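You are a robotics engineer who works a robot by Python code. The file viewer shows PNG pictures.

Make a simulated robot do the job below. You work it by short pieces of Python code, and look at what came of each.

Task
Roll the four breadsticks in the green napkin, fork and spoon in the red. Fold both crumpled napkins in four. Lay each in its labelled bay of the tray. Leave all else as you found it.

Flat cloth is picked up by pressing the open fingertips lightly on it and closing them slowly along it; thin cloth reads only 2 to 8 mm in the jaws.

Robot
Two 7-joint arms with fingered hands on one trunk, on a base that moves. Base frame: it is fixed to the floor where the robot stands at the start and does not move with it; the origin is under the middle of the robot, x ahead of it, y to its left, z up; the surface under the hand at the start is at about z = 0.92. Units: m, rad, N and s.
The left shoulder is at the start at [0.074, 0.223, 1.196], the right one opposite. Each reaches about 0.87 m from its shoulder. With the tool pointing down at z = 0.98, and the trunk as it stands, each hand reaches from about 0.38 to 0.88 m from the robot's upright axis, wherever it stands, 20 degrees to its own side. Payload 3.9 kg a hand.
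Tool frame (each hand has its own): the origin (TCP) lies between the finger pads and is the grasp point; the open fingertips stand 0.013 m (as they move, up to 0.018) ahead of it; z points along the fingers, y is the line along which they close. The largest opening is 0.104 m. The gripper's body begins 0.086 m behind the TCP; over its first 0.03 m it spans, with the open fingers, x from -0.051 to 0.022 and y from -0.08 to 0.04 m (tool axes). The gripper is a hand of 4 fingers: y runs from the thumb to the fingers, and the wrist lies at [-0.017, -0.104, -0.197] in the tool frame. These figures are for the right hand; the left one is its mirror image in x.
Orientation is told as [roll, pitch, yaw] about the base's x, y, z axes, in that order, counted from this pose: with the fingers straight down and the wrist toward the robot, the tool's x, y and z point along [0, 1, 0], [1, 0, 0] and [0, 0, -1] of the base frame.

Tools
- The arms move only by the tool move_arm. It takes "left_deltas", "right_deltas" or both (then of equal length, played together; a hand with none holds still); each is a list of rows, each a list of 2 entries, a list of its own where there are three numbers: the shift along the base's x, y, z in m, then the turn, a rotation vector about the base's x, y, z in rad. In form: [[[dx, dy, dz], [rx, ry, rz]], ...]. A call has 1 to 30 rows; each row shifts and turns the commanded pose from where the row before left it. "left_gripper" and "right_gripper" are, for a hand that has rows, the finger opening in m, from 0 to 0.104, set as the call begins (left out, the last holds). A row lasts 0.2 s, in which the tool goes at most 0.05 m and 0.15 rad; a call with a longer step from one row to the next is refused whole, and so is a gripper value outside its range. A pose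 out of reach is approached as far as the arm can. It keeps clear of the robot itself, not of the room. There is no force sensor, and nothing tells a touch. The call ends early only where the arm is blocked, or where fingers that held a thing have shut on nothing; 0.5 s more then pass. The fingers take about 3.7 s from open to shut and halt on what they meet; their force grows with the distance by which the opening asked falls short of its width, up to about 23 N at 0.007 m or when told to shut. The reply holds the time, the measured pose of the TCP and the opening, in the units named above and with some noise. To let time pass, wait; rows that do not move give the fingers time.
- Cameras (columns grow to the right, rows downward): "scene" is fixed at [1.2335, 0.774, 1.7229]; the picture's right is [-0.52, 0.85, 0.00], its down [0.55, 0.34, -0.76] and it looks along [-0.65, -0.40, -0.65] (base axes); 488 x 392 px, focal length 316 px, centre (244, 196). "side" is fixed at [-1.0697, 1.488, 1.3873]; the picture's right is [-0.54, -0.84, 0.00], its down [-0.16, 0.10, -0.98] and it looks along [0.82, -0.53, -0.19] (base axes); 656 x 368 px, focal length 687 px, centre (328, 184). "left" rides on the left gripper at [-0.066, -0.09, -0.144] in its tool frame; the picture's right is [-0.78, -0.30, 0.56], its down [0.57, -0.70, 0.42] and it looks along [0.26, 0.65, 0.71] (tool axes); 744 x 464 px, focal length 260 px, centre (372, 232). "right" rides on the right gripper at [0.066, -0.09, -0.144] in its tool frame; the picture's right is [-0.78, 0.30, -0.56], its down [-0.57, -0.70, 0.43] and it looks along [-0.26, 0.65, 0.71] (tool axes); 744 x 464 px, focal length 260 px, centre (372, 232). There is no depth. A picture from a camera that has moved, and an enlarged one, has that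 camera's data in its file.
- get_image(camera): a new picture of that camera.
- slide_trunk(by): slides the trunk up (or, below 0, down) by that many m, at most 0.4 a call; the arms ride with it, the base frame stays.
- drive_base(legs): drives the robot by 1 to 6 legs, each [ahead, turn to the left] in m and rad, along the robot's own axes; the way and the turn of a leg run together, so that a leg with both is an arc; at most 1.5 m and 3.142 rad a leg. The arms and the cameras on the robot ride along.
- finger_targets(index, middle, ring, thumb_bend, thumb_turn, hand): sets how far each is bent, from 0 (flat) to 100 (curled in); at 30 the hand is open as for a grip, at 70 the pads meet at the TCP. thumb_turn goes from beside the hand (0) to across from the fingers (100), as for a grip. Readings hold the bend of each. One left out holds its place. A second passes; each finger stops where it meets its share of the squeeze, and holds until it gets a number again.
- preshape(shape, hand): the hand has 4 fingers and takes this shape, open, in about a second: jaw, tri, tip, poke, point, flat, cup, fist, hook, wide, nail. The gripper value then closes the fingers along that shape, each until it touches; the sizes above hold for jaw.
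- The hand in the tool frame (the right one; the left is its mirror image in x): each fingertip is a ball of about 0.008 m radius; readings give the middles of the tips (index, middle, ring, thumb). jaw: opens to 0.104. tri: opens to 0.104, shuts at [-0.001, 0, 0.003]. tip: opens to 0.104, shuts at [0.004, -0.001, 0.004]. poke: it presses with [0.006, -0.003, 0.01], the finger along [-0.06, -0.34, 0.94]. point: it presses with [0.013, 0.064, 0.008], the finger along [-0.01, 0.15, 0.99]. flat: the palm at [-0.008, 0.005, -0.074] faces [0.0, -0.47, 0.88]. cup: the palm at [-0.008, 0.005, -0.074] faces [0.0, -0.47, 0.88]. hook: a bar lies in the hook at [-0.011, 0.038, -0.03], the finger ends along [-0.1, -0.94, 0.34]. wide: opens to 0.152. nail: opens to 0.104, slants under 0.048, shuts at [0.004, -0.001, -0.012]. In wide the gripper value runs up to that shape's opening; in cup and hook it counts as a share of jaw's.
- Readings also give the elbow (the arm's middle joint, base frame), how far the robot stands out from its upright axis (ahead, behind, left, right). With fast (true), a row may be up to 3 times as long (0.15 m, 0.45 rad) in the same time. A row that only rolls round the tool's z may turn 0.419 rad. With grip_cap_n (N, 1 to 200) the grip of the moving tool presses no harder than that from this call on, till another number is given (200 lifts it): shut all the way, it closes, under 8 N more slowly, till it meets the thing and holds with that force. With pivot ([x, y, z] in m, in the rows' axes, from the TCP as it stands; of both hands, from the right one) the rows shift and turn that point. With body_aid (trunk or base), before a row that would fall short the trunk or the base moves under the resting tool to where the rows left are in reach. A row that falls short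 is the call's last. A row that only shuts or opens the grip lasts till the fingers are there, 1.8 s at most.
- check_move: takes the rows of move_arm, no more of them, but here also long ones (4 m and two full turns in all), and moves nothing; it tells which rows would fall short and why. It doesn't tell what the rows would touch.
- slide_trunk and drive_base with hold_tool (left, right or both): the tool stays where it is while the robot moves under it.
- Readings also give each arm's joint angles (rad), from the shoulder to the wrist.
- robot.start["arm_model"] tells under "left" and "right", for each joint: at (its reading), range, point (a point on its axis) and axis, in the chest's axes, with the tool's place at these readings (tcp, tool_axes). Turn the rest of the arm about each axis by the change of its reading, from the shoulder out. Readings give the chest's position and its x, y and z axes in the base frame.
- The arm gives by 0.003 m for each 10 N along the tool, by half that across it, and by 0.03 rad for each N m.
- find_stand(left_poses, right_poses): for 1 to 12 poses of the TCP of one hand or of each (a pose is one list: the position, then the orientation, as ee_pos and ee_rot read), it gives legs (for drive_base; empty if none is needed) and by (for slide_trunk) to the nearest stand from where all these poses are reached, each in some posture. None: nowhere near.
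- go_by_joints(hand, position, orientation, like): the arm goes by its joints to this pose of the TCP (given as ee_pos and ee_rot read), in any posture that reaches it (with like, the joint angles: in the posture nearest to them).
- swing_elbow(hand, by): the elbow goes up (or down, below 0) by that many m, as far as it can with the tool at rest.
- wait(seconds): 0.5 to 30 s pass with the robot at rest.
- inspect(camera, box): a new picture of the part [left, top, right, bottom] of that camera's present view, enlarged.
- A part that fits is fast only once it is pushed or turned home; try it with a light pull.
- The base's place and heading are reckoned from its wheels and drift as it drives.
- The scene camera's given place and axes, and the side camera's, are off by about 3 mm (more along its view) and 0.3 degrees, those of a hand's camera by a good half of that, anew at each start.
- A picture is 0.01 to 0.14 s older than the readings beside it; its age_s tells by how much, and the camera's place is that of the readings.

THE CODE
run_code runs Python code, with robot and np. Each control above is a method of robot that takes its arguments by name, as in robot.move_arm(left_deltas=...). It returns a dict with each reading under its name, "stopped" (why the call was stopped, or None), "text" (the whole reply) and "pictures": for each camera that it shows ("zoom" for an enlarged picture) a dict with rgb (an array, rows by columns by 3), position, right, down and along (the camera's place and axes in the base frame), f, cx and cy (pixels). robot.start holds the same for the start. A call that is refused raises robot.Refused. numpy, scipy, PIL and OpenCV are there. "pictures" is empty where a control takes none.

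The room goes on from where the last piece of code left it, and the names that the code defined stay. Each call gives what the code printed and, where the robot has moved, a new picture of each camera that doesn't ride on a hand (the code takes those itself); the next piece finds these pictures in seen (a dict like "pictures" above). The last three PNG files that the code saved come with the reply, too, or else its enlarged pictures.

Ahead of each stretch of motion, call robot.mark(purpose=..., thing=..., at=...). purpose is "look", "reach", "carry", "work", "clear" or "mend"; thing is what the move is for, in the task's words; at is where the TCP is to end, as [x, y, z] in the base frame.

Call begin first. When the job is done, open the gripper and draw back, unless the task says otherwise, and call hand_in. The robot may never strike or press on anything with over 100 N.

Request:
begin()

```text
The code runs in /workdir/runs/start0.
t: 0.0
left_ee_pos: [0.5116, 0.3299, 1.1076]
left_ee_rot: [-0.003, 0.003, 0.009]
left_grip_width: 0.1036
left_shape: jaw
left_bend: [30.0, 30.0, 30.0, 30.0, 98.0]
left_fingertips: [[-0.0121, 0.0585, 0.0038], [0.0112, 0.0596, 0.0043], [0.0354, 0.0604, 0.0005], [0.0005, -0.0598, 0.001]]
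left_joint angles: [0.215, 1.368, 0.133, 2.276, 1.201, -1.482, 0.733]
left_elbow: [0.1319, 0.504, 1.1511]
right_ee_pos: [0.5446, -0.1566, 1.0735]
right_ee_rot: [0.0, -0.005, 0.002]
right_grip_width: 0.1037
right_shape: jaw
right_bend: [30.0, 30.0, 30.0, 30.0, 98.0]
right_fingertips: [[0.0122, 0.0587, 0.003], [-0.0103, 0.0595, 0.0042], [-0.0342, 0.0583, -0.0002], [0.0, -0.0601, 0.0016]]
right_joint angles: [0.92, 1.152, -0.518, 1.97, -2.087, 1.536, -2.311]
right_elbow: [0.2621, -0.449, 1.1682]
trunk travel left (down, up): [-0.648, 0.292]
robot x, y, heading: [0.003, -0.0013, -0.002]
stands out: [0.62, 0.24, 0.58, 0.53]
chest position: [0.0004, 0.0, 1.1952]
chest axes: [[1.0, 0.0, -0.0002], [0.0, 1.0, 0.0], [0.0002, 0.0, 1.0]]
at 0 s; pictures: scene, side
```

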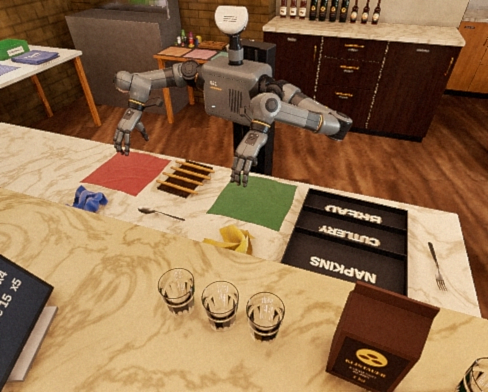

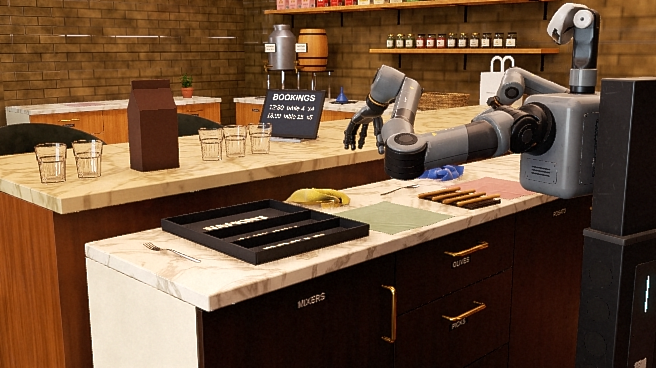

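```python
from PIL import Image
import json, os
print(os.getcwd())
print(robot.start.keys())
print(json.dumps(robot.start['arm_model'],default=str))
def save(p,name,s=1):
    im=Image.fromarray(np.asarray(p['rgb']).astype(np.uint8))
    if s!=1: im=im.resize((int(im.width*s),int(im.height*s)),Image.LANCZOS)
    im.save(name)
P={}
for c in ['left','right','scene']:
    r=robot.get_image(camera=c)
    p=r['pictures'][c]; P[c]=p
    print(c,{k:v for k,v in p.items() if k!='rgb'})
    save(p,c+'0.png',2 if c!='scene' else 3)
```

```text
/workdir/runs/start0
dict_keys(['stopped', 'text', 't', 'left_ee_pos', 'left_ee_rot', 'left_grip_width', 'left_shape', 'left_bend', 'left_fingertips', 'left_joint angles', 'left_elbow', 'right_ee_pos', 'right_ee_rot', 'right_grip_width', 'right_shape', 'right_bend', 'right_fingertips', 'right_joint angles', 'right_elbow', 'trunk travel left (down, up)', 'robot x, y, heading', 'stands out', 'chest position', 'chest axes', 'pictures', 'arm_model'])
{"left": {"at": [0.21555, 1.36904, 0.13212, 2.27678, 1.20061, -1.48091, 0.73356], "range": [[-1.15192, 2.96706], [-0.40143, 2.56563], [-2.56563, 2.56563], [0.03491, 2.51327], [-2.86234, 2.86234], [-2.00713, 2.00713], [-3.00197, 3.00197]], "point": [[0.0698, 0.1535, 0.0001], [0.0742, 0.2229, 0.0005], [0.0831, 0.3076, -0.0159], [0.1321, 0.5042, -0.0445], [0.2237, 0.4536, -0.0017], [0.4072, 0.3466, 0.1095], [0.4402, 0.3467, 0.0654]], "axis": [[0.0, -0.9553, -0.2956], [0.9768, -0.0632, 0.2044], [-0.1029, -0.9764, 0.1897], [0.3147, -0.2129, -0.925], [-0.6513, 0.6604, -0.3736], [-0.5298, -0.7483, -0.3992], [-0.5994, -0.0025, 0.8004]], "slides": [false, false, false, false, false, false, false], "tcp": [0.5112, 0.33, -0.0873], "tool_axes": [[-0.0082, 1.0, -0.003], [1.0, 0.0082, -0.003], [-0.0029, -0.003, -1.0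]]}, "right": {"at": [0.92014, 1.15279, -0.51906, 1.97048, -2.08811, 1.53624, -2.30994], "range": [[-1.15192, 2.96706], [-0.40143, 2.56563], [-2.56563, 2.56563], [0.03491, 2.51327], [-2.86234, 2.86234], [-2.00713, 2.00713], [-3.00197, 3.00197]], "point": [[0.0698, -0.1536, 0.0001], [0.0861, -0.2207, 0.0078], [0.1316, -0.2933, -0.0059], [0.262, -0.4494, -0.0276], [0.3464, -0.3866, 0.0138], [0.4387, -0.1738, 0.0746], [0.4721, -0.1737, 0.0309]], "axis": [[0.0, -0.9554, 0.2955], [-0.6056, -0.2351, -0.7602], [0.5235, -0.8372, -0.1581], [-0.22, -0.3121, 0.9242], [0.5546, 0.7395, 0.3817], [-0.5888, 0.6728, -0.448], [0.6069, 0.0018, -0.7948]], "slides": [false, false, false, false, false, false, false], "tcp": [0.5444, -0.1566, -0.1212], "tool_axes": [[-0.0021, 1.0, 0.0007], [1.0, 0.0021, 0.0064], [0.0064, 0.0007, -1.0]]}}
left {'position': array([0.4233, 0.264 , 1.2511]), 'right': array([-0.2922, -0.7793, -0.5543]), 'down': array([-0.7069,  0.5664, -0.4236]), 'along': array([ 0.6441,  0.2681, -0.7163]), 'f': 260.2, 'cx': 372.0, 'cy': 232.0, 'age_s': 0.015}
right {'position': array([ 0.4543, -0.0901,  1.2185]), 'right': array([ 0.2939, -0.7763,  0.5577]), 'down': array([-0.6978, -0.5729, -0.4298]), 'along': array([ 0.6532, -0.2629, -0.7101]), 'f': 260.2, 'cx': 372.0, 'cy': 232.0, 'age_s': 0.018}
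scene {'position': array([1.2335, 0.774 , 1.7229]), 'right': array([-0.5226,  0.8525,  0.    ]), 'down': array([ 0.5516,  0.3382, -0.7625]), 'along': array([-0.65  , -0.3985, -0.647 ]), 'f': 316.1, 'cx': 244.0, 'cy': 196.0, 'age_s': 0.081}
at 0 s; pictures: left0.png, right0.png, scene0.png
```

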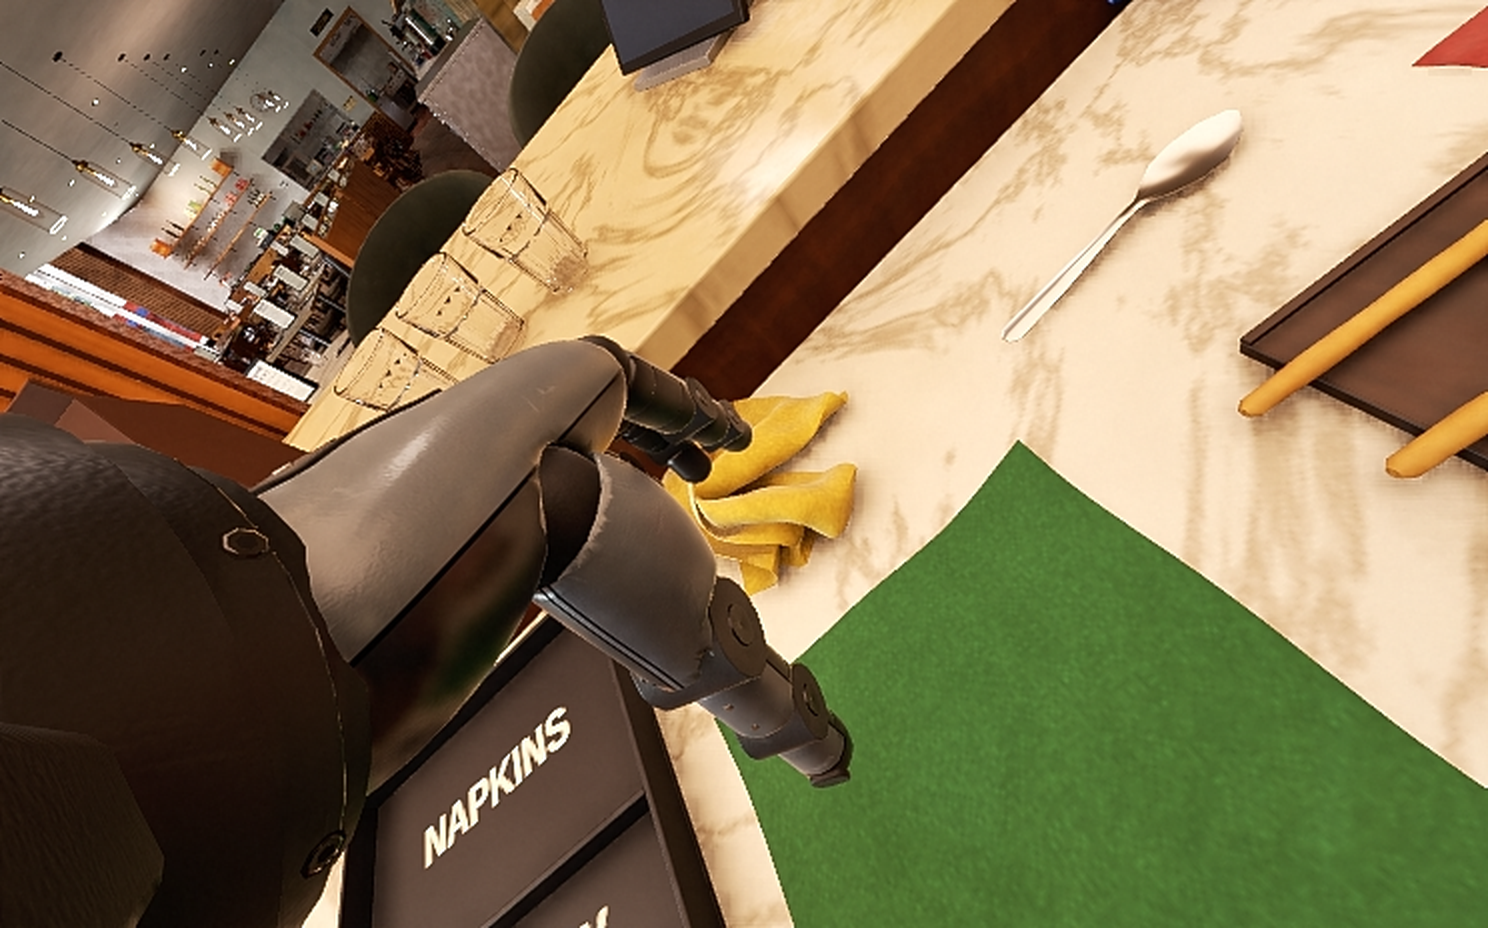

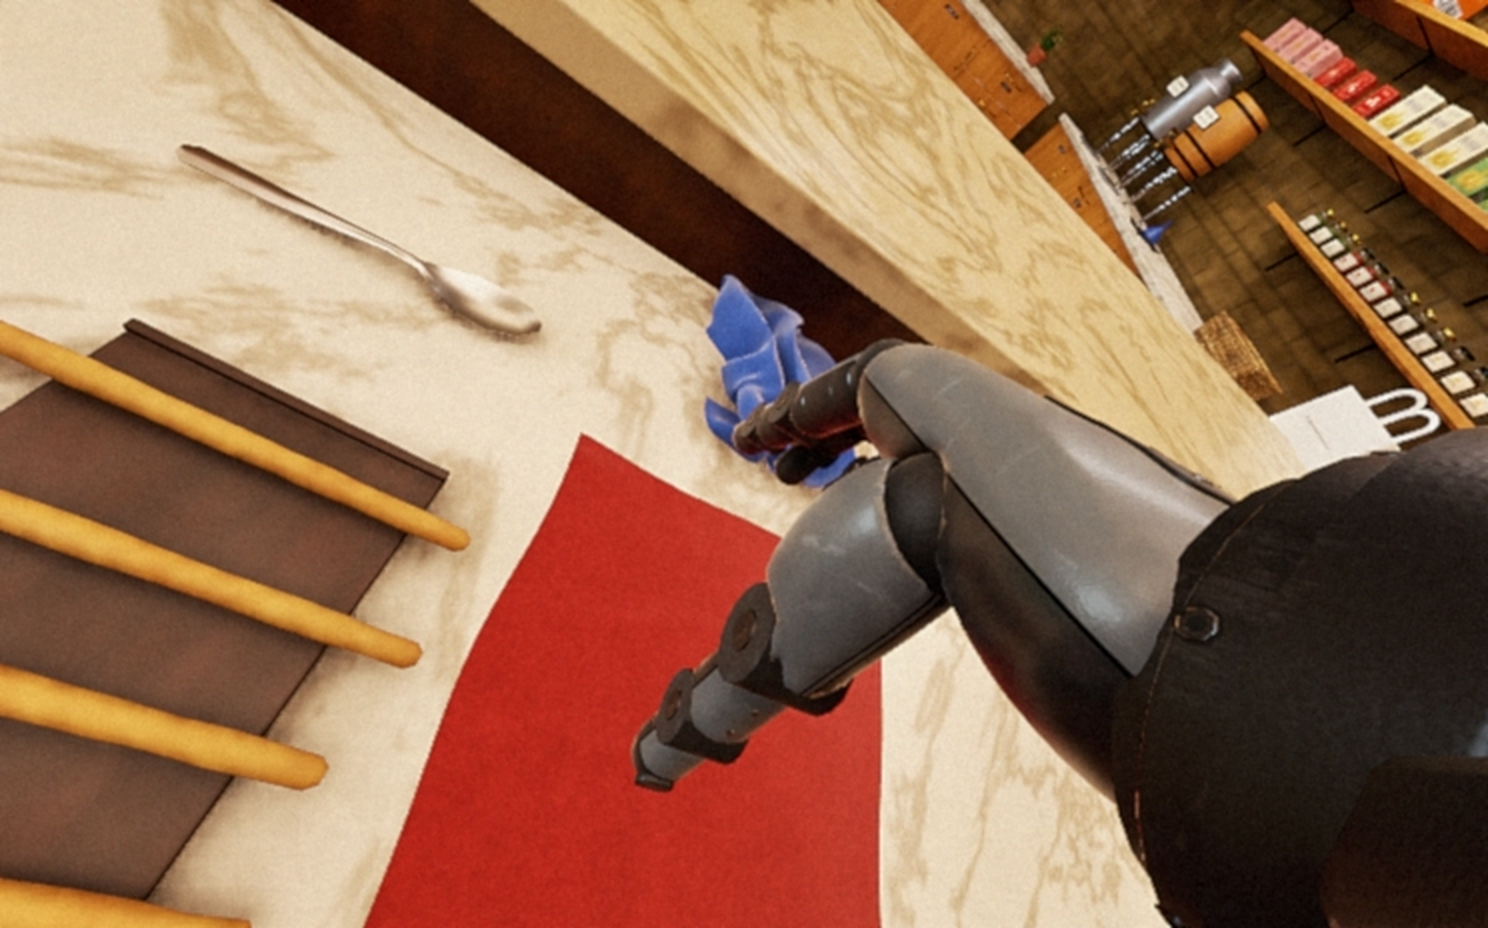

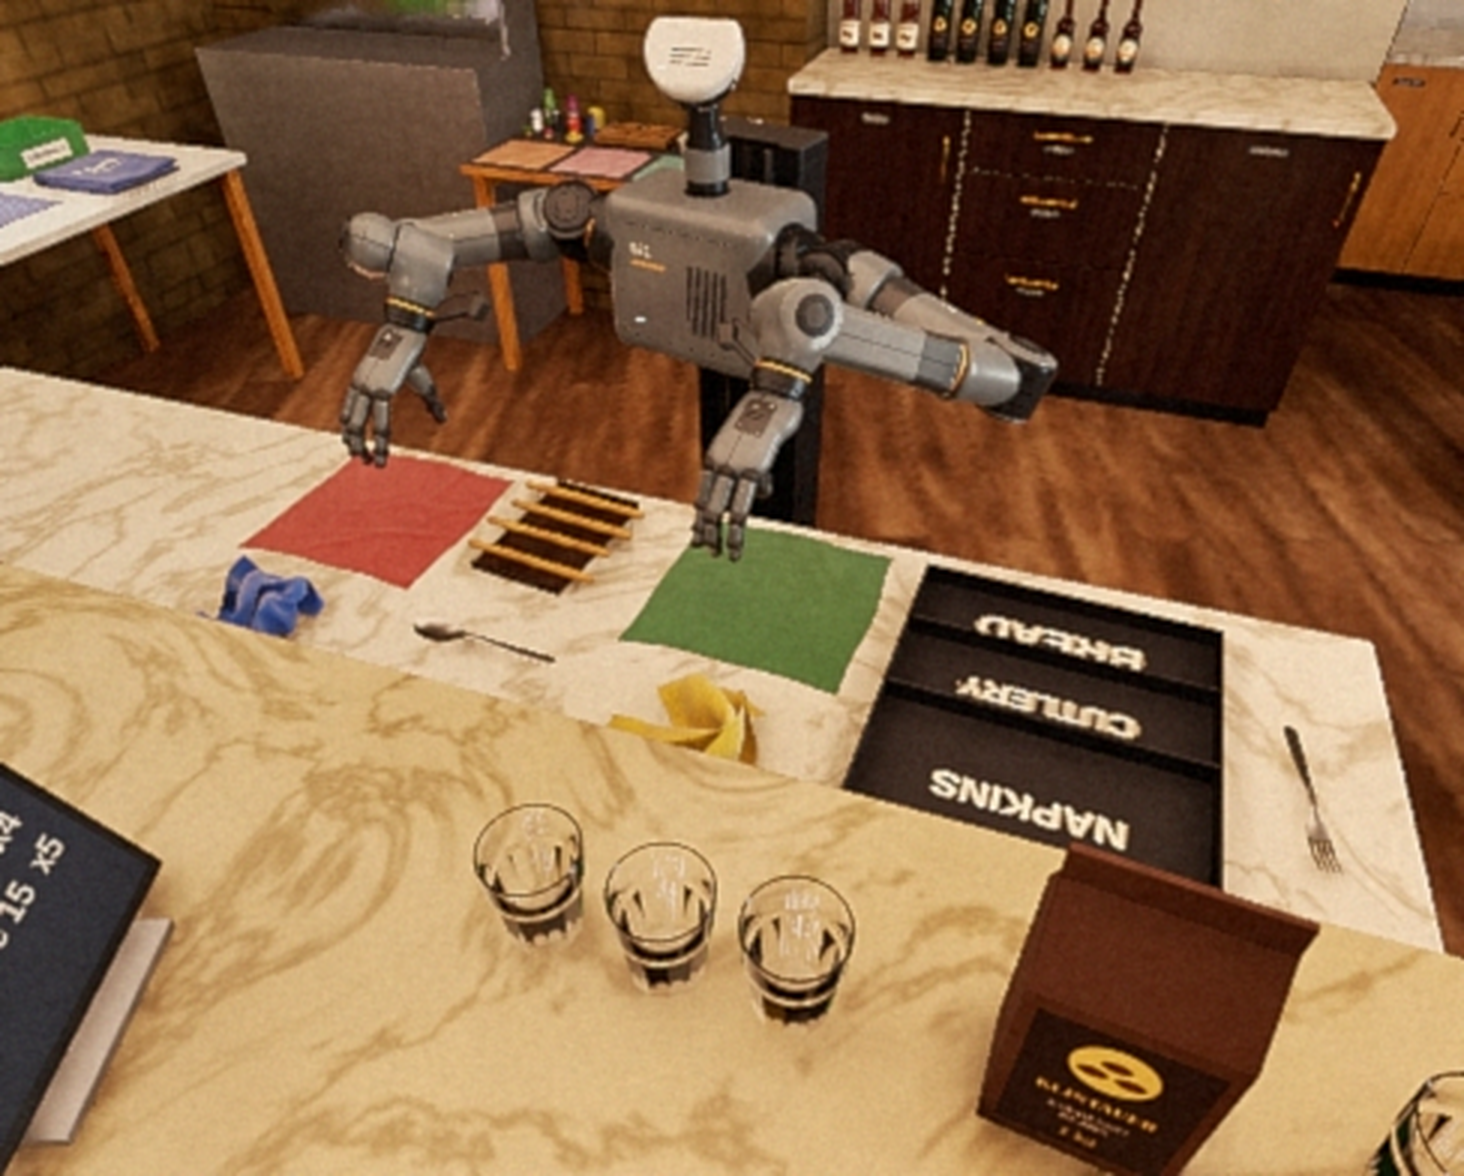

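```python
import cv2
def ray(p,u,v):
    d=np.array(p['along'])+np.array(p['right'])*(u-p['cx'])/p['f']+np.array(p['down'])*(v-p['cy'])/p['f']
    return d/np.linalg.norm(d)
def onz(p,u,v,z=0.92):
    d=ray(p,u,v); o=np.array(p['position']); return o+d*(z-o[2])/d[2]
def proj(p,X):
    X=np.asarray(X,float)-np.array(p['position'])
    a=X@np.array(p['along'])
    return np.stack([p['cx']+p['f']*(X@np.array(p['right']))/a, p['cy']+p['f']*(X@np.array(p['down']))/a],-1)
def tri(*obs):
    A=np.zeros((3,3));b=np.zeros(3)
    for p,u,v in obs:
        d=ray(p,u,v);M=np.eye(3)-np.outer(d,d);A+=M;b+=M@np.array(p['position'])
    X=np.linalg.solve(A,b)
    return X,[float(np.linalg.norm(np.cross(X-np.array(p['position']),ray(p,u,v)))) for p,u,v in obs]
def top(p,name,xr=(0.3,0.95),yr=(-0.6,1.1),z=0.92,res=0.001,grid=0.05):
    # top view: up = +x, left = +y
    xs=np.arange(xr[1],xr[0],-res); ys=np.arange(yr[1],yr[0],-res)
    Y,X=np.meshgrid(ys,xs)
    W=np.stack([X,Y,np.full_like(X,z)],-1)
    uv=proj(p,W).astype(np.float32)
    a=(W-np.array(p['position']))@np.array(p['along'])
    uv[a<0.01]=-10
    im=cv2.remap(np.ascontiguousarray(p['rgb']).astype(np.uint8),uv[...,0]-0.5,uv[...,1]-0.5,cv2.INTER_CUBIC)
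    if grid:
        ov=im.copy()
        for x in np.arange(np.ceil(xr[0]/grid-1e-6)*grid,xr[1],grid):
            r=int(round((xr[1]-x)/res)); cv2.line(ov,(0,r),(im.shape[1],r),(0,255,255),1)
        for y in np.arange(np.ceil(yr[0]/grid-1e-6)*grid,yr[1],grid):
            c=int(round((yr[1]-y)/res)); cv2.line(ov,(c,0),(c,im.shape[0]),(0,255,255),1)
        im=cv2.addWeighted(ov,0.35,im,0.65,0)
        for x in np.arange(np.ceil(xr[0]/grid-1e-6)*grid,xr[1],grid):
            r=int(round((xr[1]-x)/res)); cv2.putText(im,'%.2f'%x,(2,r-2),0,0.42,(0,0,0),3);cv2.putText(im,'%.2f'%x,(2,r-2),0,0.42,(255,255,255),1)
        for y in np.arange(np.ceil(yr[0]/grid-1e-6)*grid,yr[1],grid):
            c=int(round((yr[1]-y)/res)); cv2.putText(im,'%.2f'%y,(c-18,12),0,0.42,(0,0,0),3);cv2.putText(im,'%.2f'%y,(c-18,12),0,0.42,(255,255,255),1)
    if name: Image.fromarray(im).save(name)
    return im
def zoom(cam,box):
    r=robot.inspect(camera=cam,box=list(box)); return r['pictures']['zoom']
Z=zoom('scene',[50,130,488,340]); print({k:v for k,v in Z.items() if k!='rgb'},Z['rgb'].shape)
top(Z,'top0.png',res=0.0012)
top(P['left'],'topl.png',xr=(0.3,0.9),yr=(-0.3,0.7),res=0.001)
top(P['right'],'topr.png',xr=(0.3,0.9),yr=(-0.6,0.4),res=0.001)
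```

```text
{'position': array([1.2335, 0.774 , 1.7229]), 'right': array([-0.5226,  0.8525,  0.    ]), 'down': array([ 0.5516,  0.3382, -0.7625]), 'along': array([-0.65  , -0.3985, -0.647 ]), 'f': 352.2, 'cx': 216.1, 'cy': 173.6, 'age_s': 0.081} (392, 488, 3)
at 0 s; pictures: top0.png, topl.png, topr.png
```

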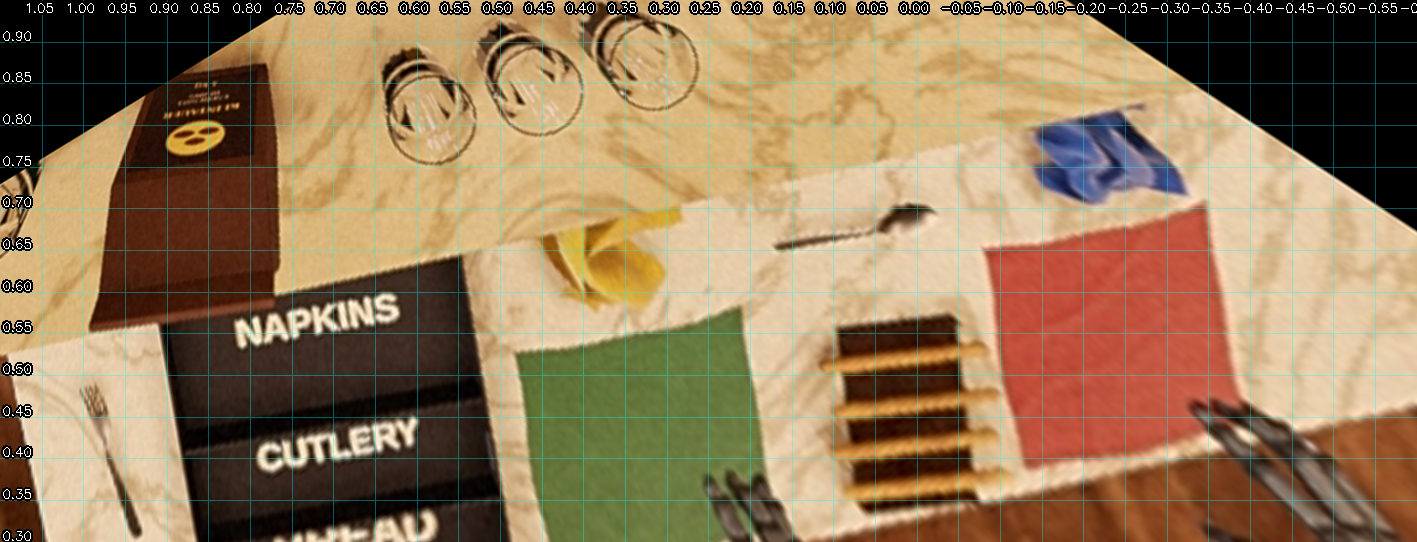

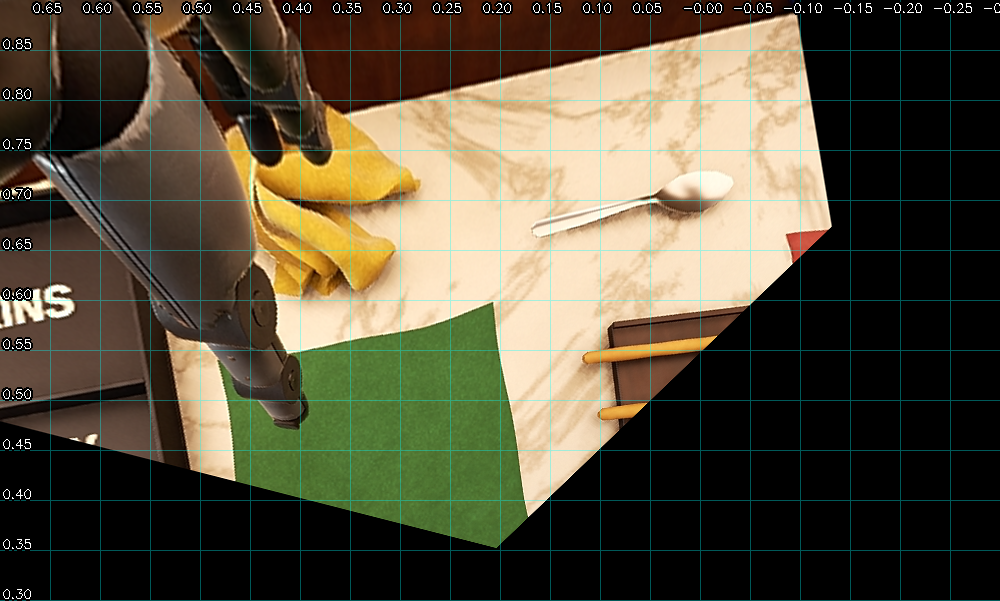

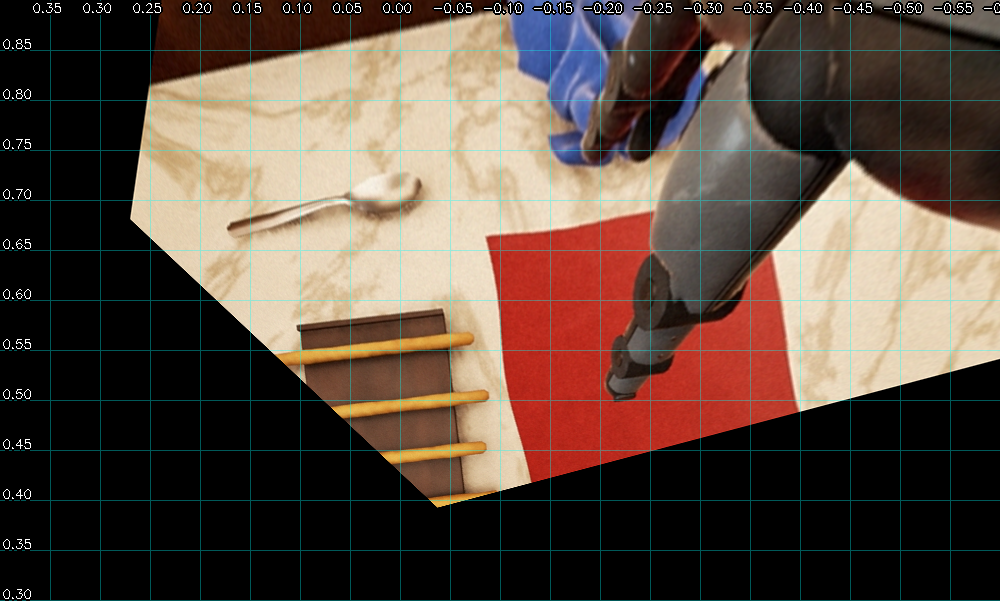

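```python
Z1=zoom('scene',[140,150,230,222]); save(Z1,'z1.png',2)
Z2=zoom('side',[270,160,540,250]); save(Z2,'z2.png',2)
Z3=zoom('side',[80,180,380,300]); save(Z3,'z3.png',2)
```

```text
at 0 s; pictures: z1.png, z2.png, z3.png
```

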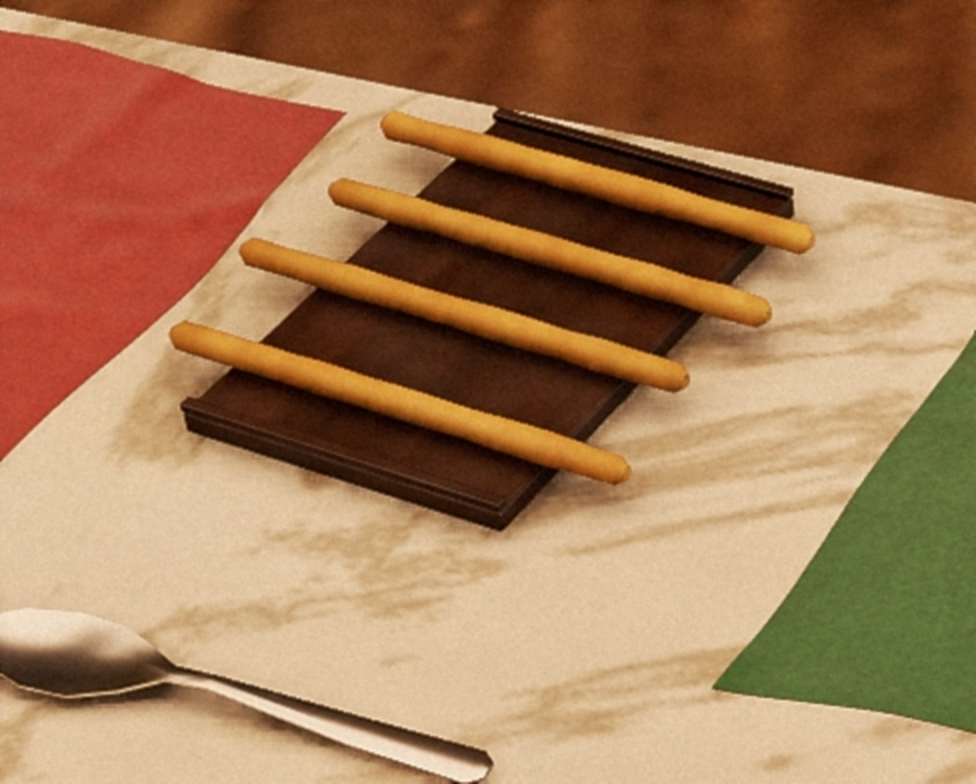

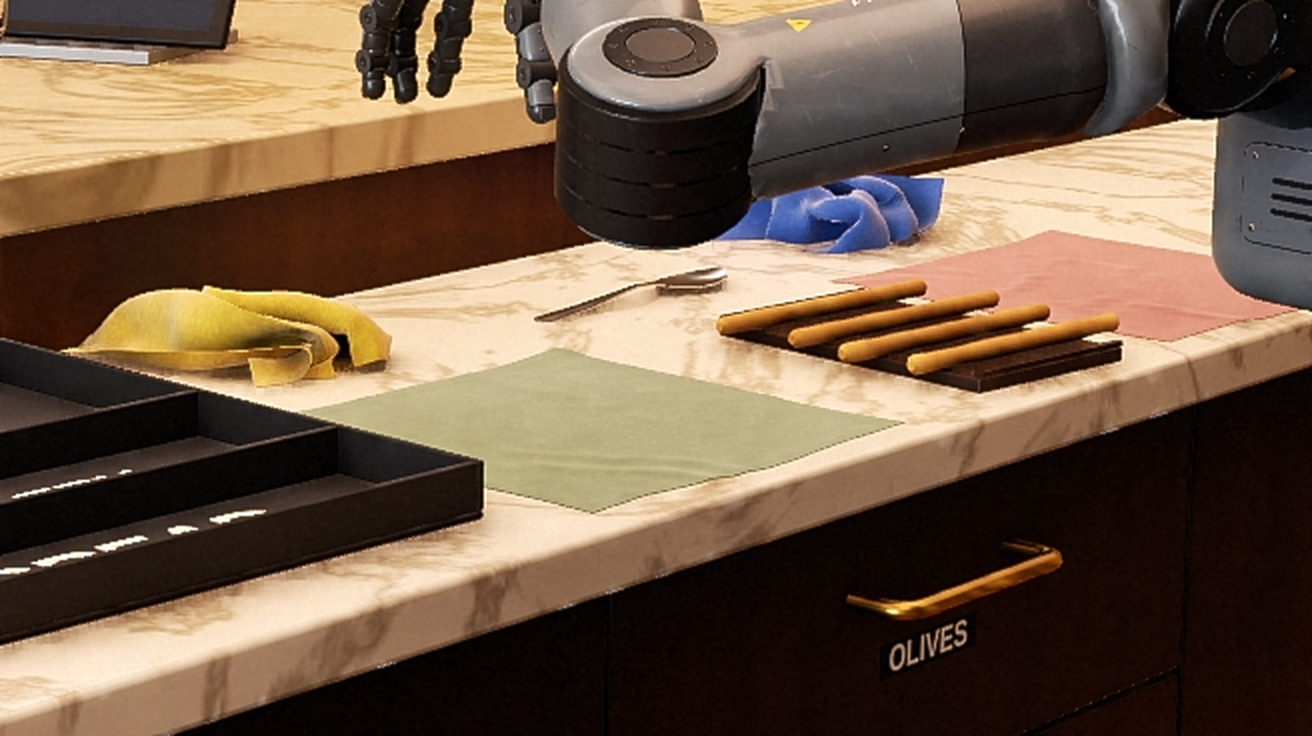

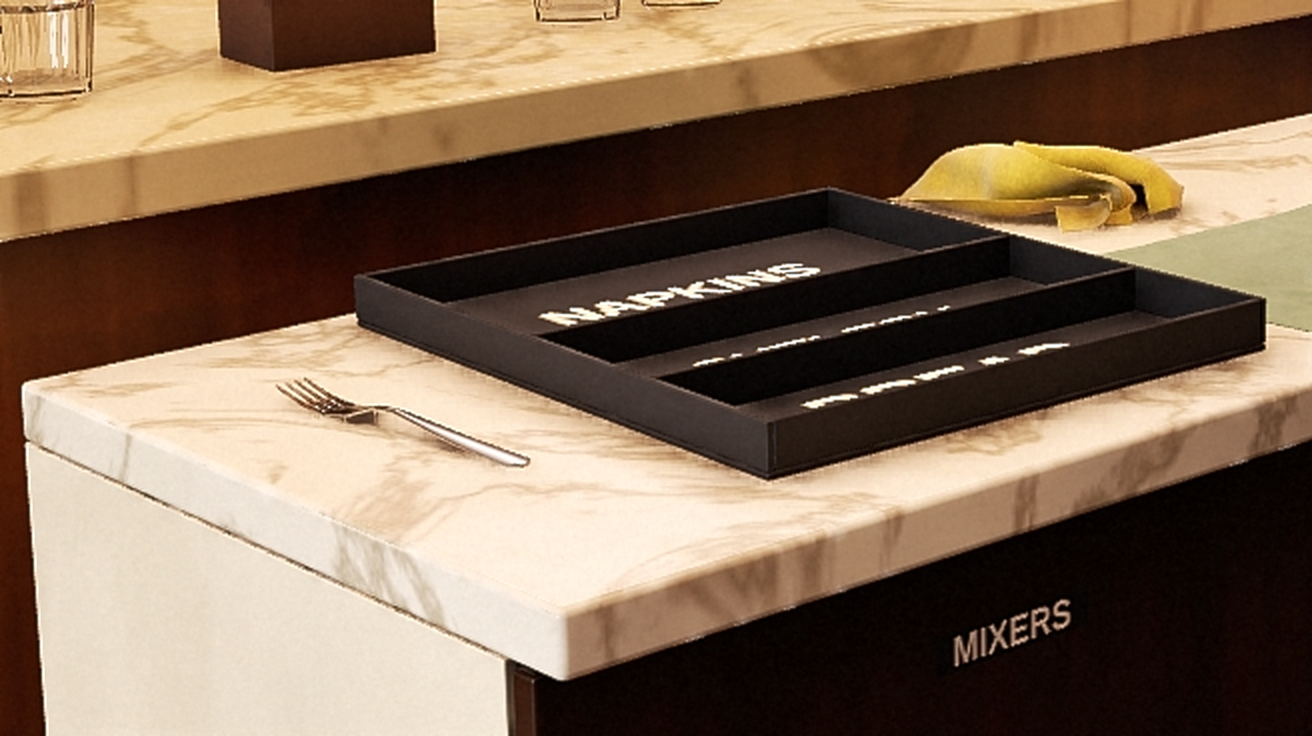

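```python
np.set_printoptions(precision=4,suppress=True)
L,R=P['left'],P['right']
def T(name,*o,s=2):
    X,e=tri(*[(p,u/s,v/s) for p,u,v in o]); print(name,X,np.round(e,4)); return X
T('green FR',(Z1,714,689),(Z2,556,347),(L,1018,440))
T('green FR',(Z1,714,689),(L,1018,440))
T('green FR',(Z1,714,689),(Z2,556,347))
T('red FL',(R,582,434),(L,1412,66))
T('red FL',(R,582,434),(L,1412,66),(Z2,835,282))
T('spoon end',(R,183,153),(L,1010,338))
T('spoon end',(R,183,153),(L,1010,338),(Z1,487,768),(Z2,537,319))
T('s1 L',(Z1,620,470),(Z2,722,325),(L,1248,407))
T('s2 L',(Z1,680,378),(Z2,794,339),(L,1396,466))
T('s3 L',(Z1,762,311),(Z2,844,352))
T('s4 L',(Z1,805,238),(Z2,912,366))
T('s1 R',(Z1,179,335),(Z2,920,288),(R,460,541))
T('s2 R',(Z1,249,252),(Z2,992,299),(R,411,655))
T('s3 R',(Z1,337,192),(Z2,1043,312),(R,315,771))
T('s4 R',(Z1,390,125),(Z2,1112,322))
T('board FL top',(Z1,502,513),(L,1241,342),(R,125,325))
T('board FR top',(Z1,182,405),(R,448,474))
Z4=zoom('scene',[275,175,488,345]); save(Z4,'z4.png',3)
Z5=zoom('scene',[195,160,305,260]); save(Z5,'z5.png',2)
Z6=zoom('scene',[60,140,180,230]); save(Z6,'z6.png',2)
```

```text
green FR [0.59   0.2101 0.9249] [0.0045 0.004  0.0053]
green FR [0.5919 0.2128 0.9283] [0.004 0.004]
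green FR [0.5853 0.2109 0.9228] [0.0021 0.0021]
red FL [ 0.6655 -0.086   0.919 ] [0.0011 0.0011]
red FL [ 0.6615 -0.088   0.9213] [0.0021 0.0052 0.0071]
spoon end [0.6657 0.1665 0.9236] [0.0006 0.0006]
spoon end [0.6617 0.1683 0.9248] [0.0039 0.0032 0.0063 0.0018]
s1 L [0.5296 0.1245 0.9404] [0.0047 0.0047 0.0062]
s2 L [0.4769 0.1103 0.9396] [0.0054 0.0048 0.0071]
s3 L [0.4221 0.1135 0.9388] [0.0014 0.0014]
s4 L [0.3755 0.1004 0.938 ] [0.0005 0.0005]
s1 R [ 0.5504 -0.0688  0.9379] [0.0049 0.0029 0.0052]
s2 R [ 0.4972 -0.083   0.9374] [0.0051 0.0029 0.0053]
s3 R [ 0.449  -0.0808  0.937 ] [0.005  0.0032 0.0054]
s4 R [ 0.3973 -0.0922  0.9373] [0.0023 0.0023]
board FL top [0.5657 0.098  0.9338] [0.0056 0.0044 0.0034]
board FR top [ 0.5799 -0.0406  0.9349] [0.0052 0.0052]
at 0 s; pictures: z4.png, z5.png, z6.png
```

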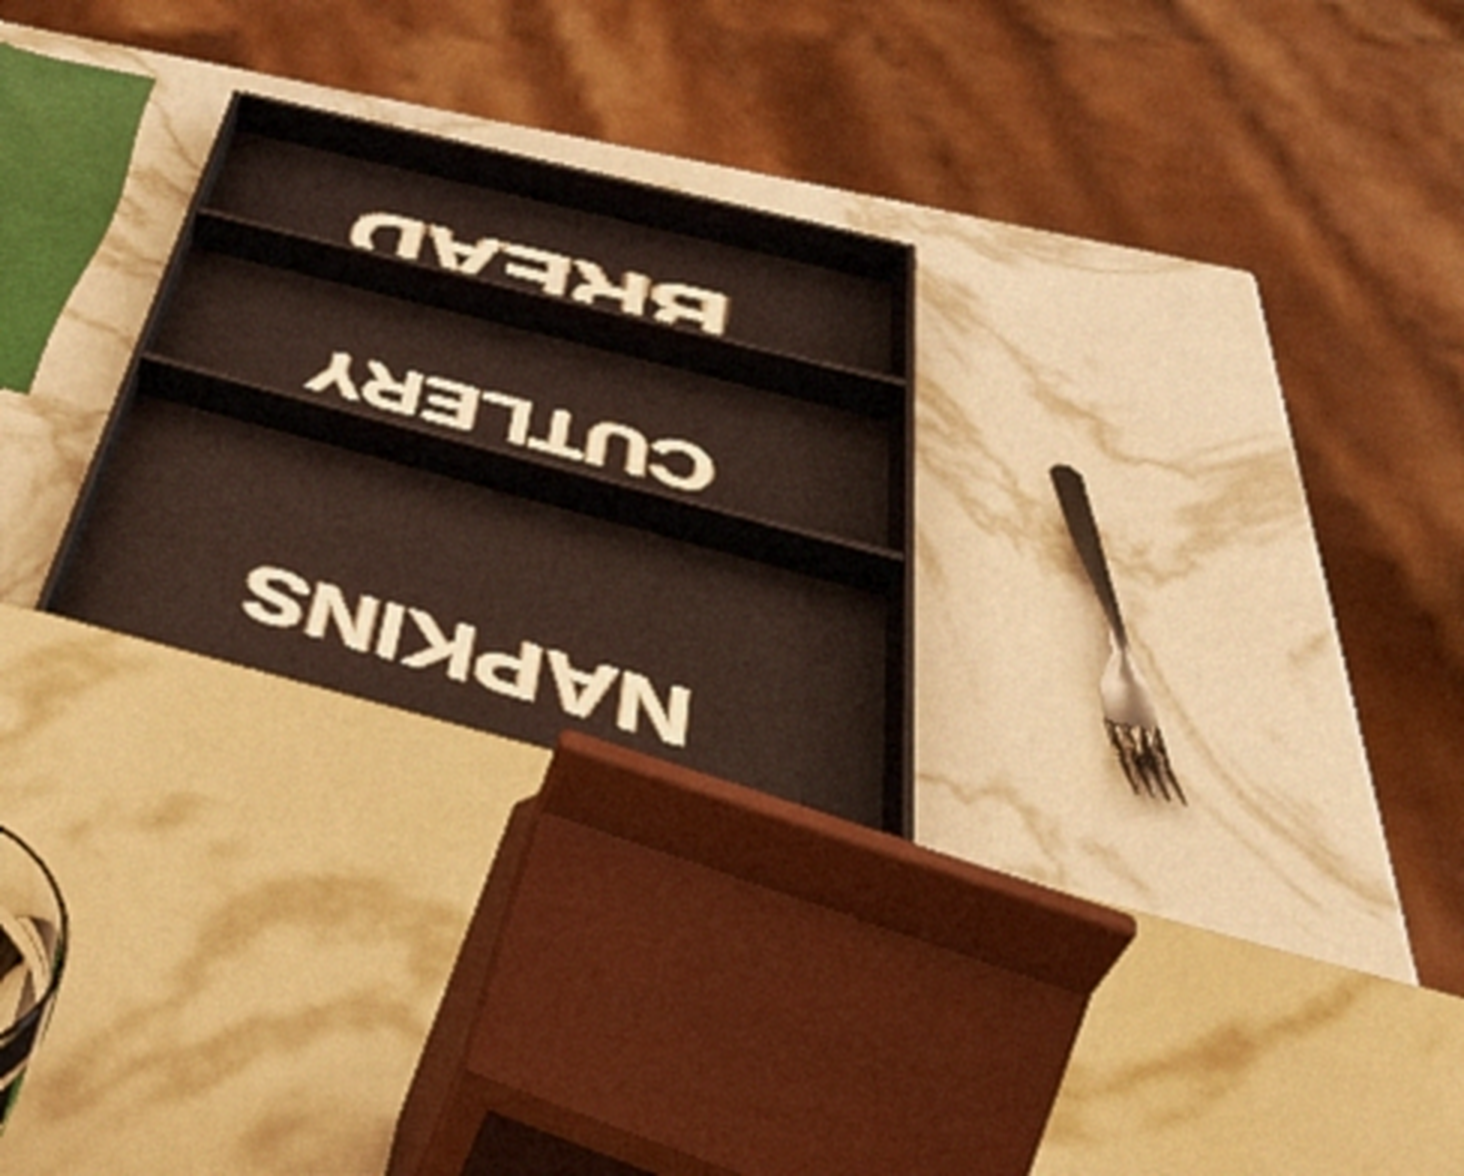

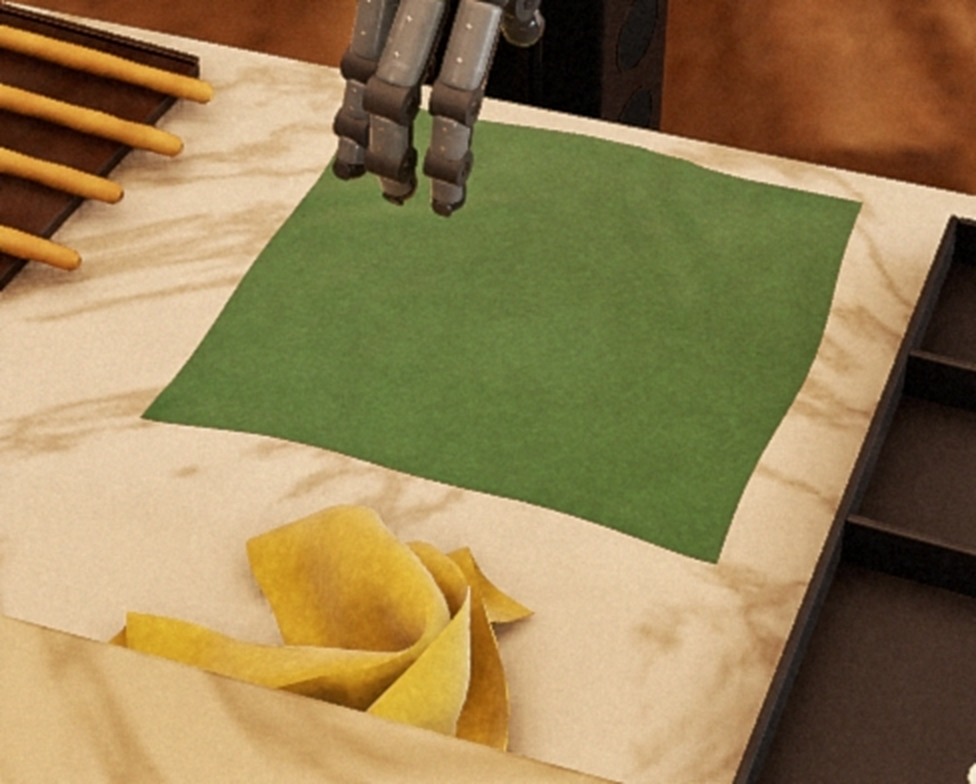

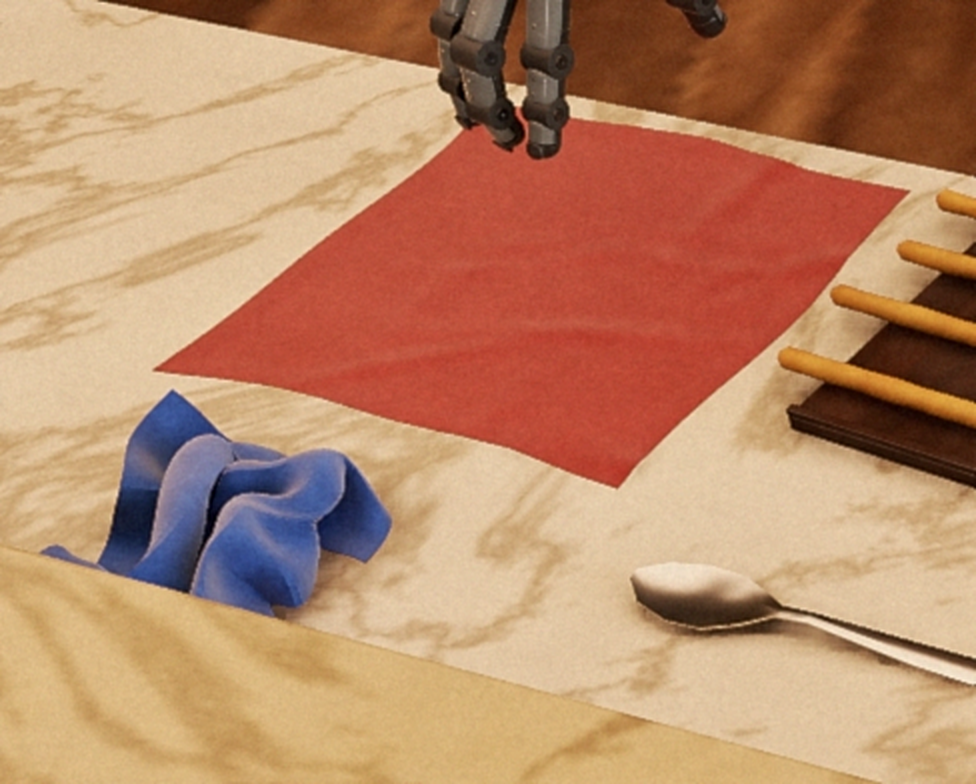

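```python
import time
from scipy.spatial.transform import Rotation as Rot
from scipy.optimize import least_squares
S=P['scene']
Z7=zoom('side',[0,60,330,245]); save(Z7,'z7.png',2)
# observations: (camname, pic, u, v)
def o(c,p,u,v,s=2): return (c,p,u/s,v/s)
OBS={
'gFR':[o('sc',Z1,714,689),o('sd',Z2,556,347),o('L',L,1018,440),o('sc',Z5,141,417)],
'gNL':[o('sc',Z5,862,203),o('sd',Z2,592,513)],
'rFL':[o('R',R,582,434),o('L',L,1412,66),o('sd',Z2,835,282),o('sc',Z6,618,488)],
'rFR':[o('sc',Z6,153,371),o('sd',Z2,1052,230)],
'rNL':[o('sc',Z6,909,191),o('sd',Z2,1170,342)],
'spE':[o('R',R,183,153),o('L',L,1010,338),o('sc',Z1,487,768),o('sd',Z2,537,319)],
'spT':[o('R',R,541,326),o('L',L,1238,113),o('sc',Z6,632,574),o('sd',Z2,727,271)],
's1L':[o('sc',Z1,620,470),o('sd',Z2,724,325),o('L',L,1250,406)],
's2L':[o('sc',Z1,680,378),o('sd',Z2,796,339),o('L',L,1398,465)],
's3L':[o('sc',Z1,762,311),o('sd',Z2,846,352)],
's4L':[o('sc',Z1,805,238),o('sd',Z2,914,366)],
's1R':[o('sc',Z1,179,335),o('sd',Z2,920,288),o('R',R,460,541)],
's2R':[o('sc',Z1,249,252),o('sd',Z2,992,299),o('R',R,411,655)],
's3R':[o('sc',Z1,337,192),o('sd',Z2,1043,312),o('R',R,315,771)],
's4R':[o('sc',Z1,390,125),o('sd',Z2,1112,322)],
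'bFL':[o('sc',Z1,502,513),o('L',L,1241,342),o('R',R,125,325)],
'bFR':[o('sc',Z1,182,405),o('R',R,448,474)],
'bNL':[o('sc',Z1,793,188),o('sd',Z2,981,373)],
'bNR':[o('sc',Z1,499,108),o('sd',Z2,1122,342)],
'tNR':[o('sc',Z4,235,92,3),o('sd',Z3,1265,297)],
'tNL':[o('sc',Z4,915,244,3),o('sd',Z3,771,423)],
'd1R':[o('sc',Z4,197,211,3),o('sd',Z3,1135,267)],
'd2R':[o('sc',Z4,141,356,3),o('sd',Z3,1009,236)],
'd1L':[o('sc',Z4,905,382,3),o('sd',Z3,660,378)],
'd2L':[o('sc',Z4,903,555,3),o('sd',Z3,535,336)],
'fkE':[o('sc',Z4,1062,466,3),o('sd',Z3,528,462)],
'fkT':[o('sc',Z4,1160,800,3),o('sd',Z3,290,381)],
'cNL':[o('sc',Z4,1253,272,3),o('sd',Z3,566,612)],
}
FLAT=['gFR','gNL','rFL','rFR','rNL']
def corr(p,c):
    q=dict(p); Rm=Rot.from_rotvec(c[3:6]).as_matrix()
    q['position']=np.array(p['position'])+c[:3]
    for k in ['right','down','along']: q[k]=Rm@np.array(p[k])
    return q
cams=['sc','sd','L','R']; sig={'sc':(0.003,0.005),'sd':(0.003,0.005),'L':(0.003,0.004),'R':(0.003,0.004)}
names=list(OBS)
X0=np.array([tri(*[(p,u,v) for c,p,u,v in OBS[n]])[0] for n in names])
def res(x):
    C=x[:24].reshape(4,6); zt=x[24]; X=x[25:].reshape(-1,3); r=[]
    for i,c in enumerate(cams): r+=list(C[i,:3]/sig[c][0])+list(C[i,3:]/sig[c][1])
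    r.append((zt-0.921)/0.004)
    for n,Xi in zip(names,X):
        if n in FLAT: r.append((Xi[2]-zt)/0.0007)
        for c,p,u,v in OBS[n]:
            q=corr(p,C[cams.index(c)]); r+=list((proj(q,Xi)-[u,v])/1.2)
    return np.array(r)
sol=least_squares(res,np.r_[np.zeros(24),0.921,X0.ravel()],loss='soft_l1')
CC=dict(zip(cams,sol.x[:24].reshape(4,6))); print(CC,sol.x[24],np.sqrt(np.mean(sol.fun**2)))
PT=dict(zip(names,sol.x[25:].reshape(-1,3)))
d=PT['tNL']-PT['tNR']; print('tray ang',np.degrees(np.arctan2(-d[0],d[1])))
e1=onz(corr(S,CC['sc']),0,367/3); e2=PT['cNL']; d=e2-e1; print(e1,'counter ang',np.degrees(np.arctan2(-d[0],d[1])))
TH=np.arctan2(-d[0],d[1])
def uv(X): X=np.asarray(X); return np.array([X[0]*np.cos(TH)+X[1]*np.sin(TH),-X[0]*np.sin(TH)+X[1]*np.cos(TH),X[2]])
def xy(U): U=np.asarray(U); return np.array([U[0]*np.cos(TH)-U[1]*np.sin(TH),U[0]*np.sin(TH)+U[1]*np.cos(TH),U[2]])
for n in names: print(n,PT[n],uv(PT[n]))
```

```text
{'sc': array([ 0.0041,  0.0014,  0.002 , -0.0053, -0.0053,  0.0008]), 'sd': array([ 0.0013, -0.0021,  0.0001, -0.0003,  0.0015,  0.0023]), 'L': array([-0.0061,  0.0011,  0.0007, -0.0003,  0.    , -0.0031]), 'R': array([-0.0009, -0.0006, -0.0028,  0.0004,  0.0016, -0.0006])} 0.9202825783376721 0.5011912688020279
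tray ang 10.529888951779395
[ 0.5946 -1.1932  0.92  ] counter ang 12.354287412327844
gFR [0.5928 0.2073 0.9205] [0.6234 0.0756 0.9205]
gNL [0.269  0.4306 0.9202] [0.3549 0.363  0.9202]
rFL [ 0.6589 -0.0859  0.9202] [ 0.6252 -0.2249  0.9202]
rFR [ 0.7156 -0.3591  0.9203] [ 0.6222 -0.5039  0.9203]
rNL [ 0.3917 -0.1361  0.9203] [ 0.3535 -0.2167  0.9203]
spE [0.6633 0.1658 0.921 ] [0.6834 0.0201 0.921 ]
spT [ 0.7039 -0.0263  0.9271] [ 0.682  -0.1763  0.9271]
s1L [0.5312 0.1206 0.9362] [0.5447 0.0041 0.9362]
s2L [0.4778 0.1068 0.9362] [0.4896 0.0021 0.9362]
s3L [0.4292 0.1092 0.9367] [0.4426 0.0148 0.9367]
s4L [0.3824 0.0958 0.9362] [0.394  0.0117 0.9362]
s1R [ 0.5541 -0.0711  0.936 ] [ 0.5261 -0.188   0.936 ]
s2R [ 0.5007 -0.0852  0.9359] [ 0.4709 -0.1904  0.9359]
s3R [ 0.4527 -0.0829  0.936 ] [ 0.4244 -0.1779  0.936 ]
s4R [ 0.4051 -0.0963  0.936 ] [ 0.3751 -0.1808  0.936 ]
bFL [0.5652 0.094  0.9294] [ 0.5723 -0.0291  0.9294]
bFR [ 0.5819 -0.0447  0.9324] [ 0.5589 -0.1682  0.9324]
bNL [0.3536 0.0689 0.9333] [ 0.3602 -0.0084  0.9333]
bNR [ 0.3698 -0.0686  0.9332] [ 0.3465 -0.1462  0.9332]
tNR [0.2928 0.4858 0.9507] [0.3899 0.4119 0.9507]
tNL [0.2274 0.8376 0.9494] [0.4013 0.7696 0.9494]
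d1R [0.396  0.5074 0.9499] [0.4954 0.4109 0.9499]
d2R [0.5093 0.527  0.9492] [0.6102 0.4058 0.9492]
d1L [0.3319 0.8506 0.9491] [0.5062 0.7599 0.9491]
d2L [0.4462 0.8717 0.9491] [0.6223 0.756  0.9491]
fkE [0.3191 0.9299 0.9203] [0.5107 0.8401 0.9203]
fkT [0.5047 0.9905 0.9274] [0.7049 0.8596 0.9274]
cNL [0.1149 0.9969 0.9173] [0.3255 0.9492 0.9173]
at 0 s; pictures: z7.png
```

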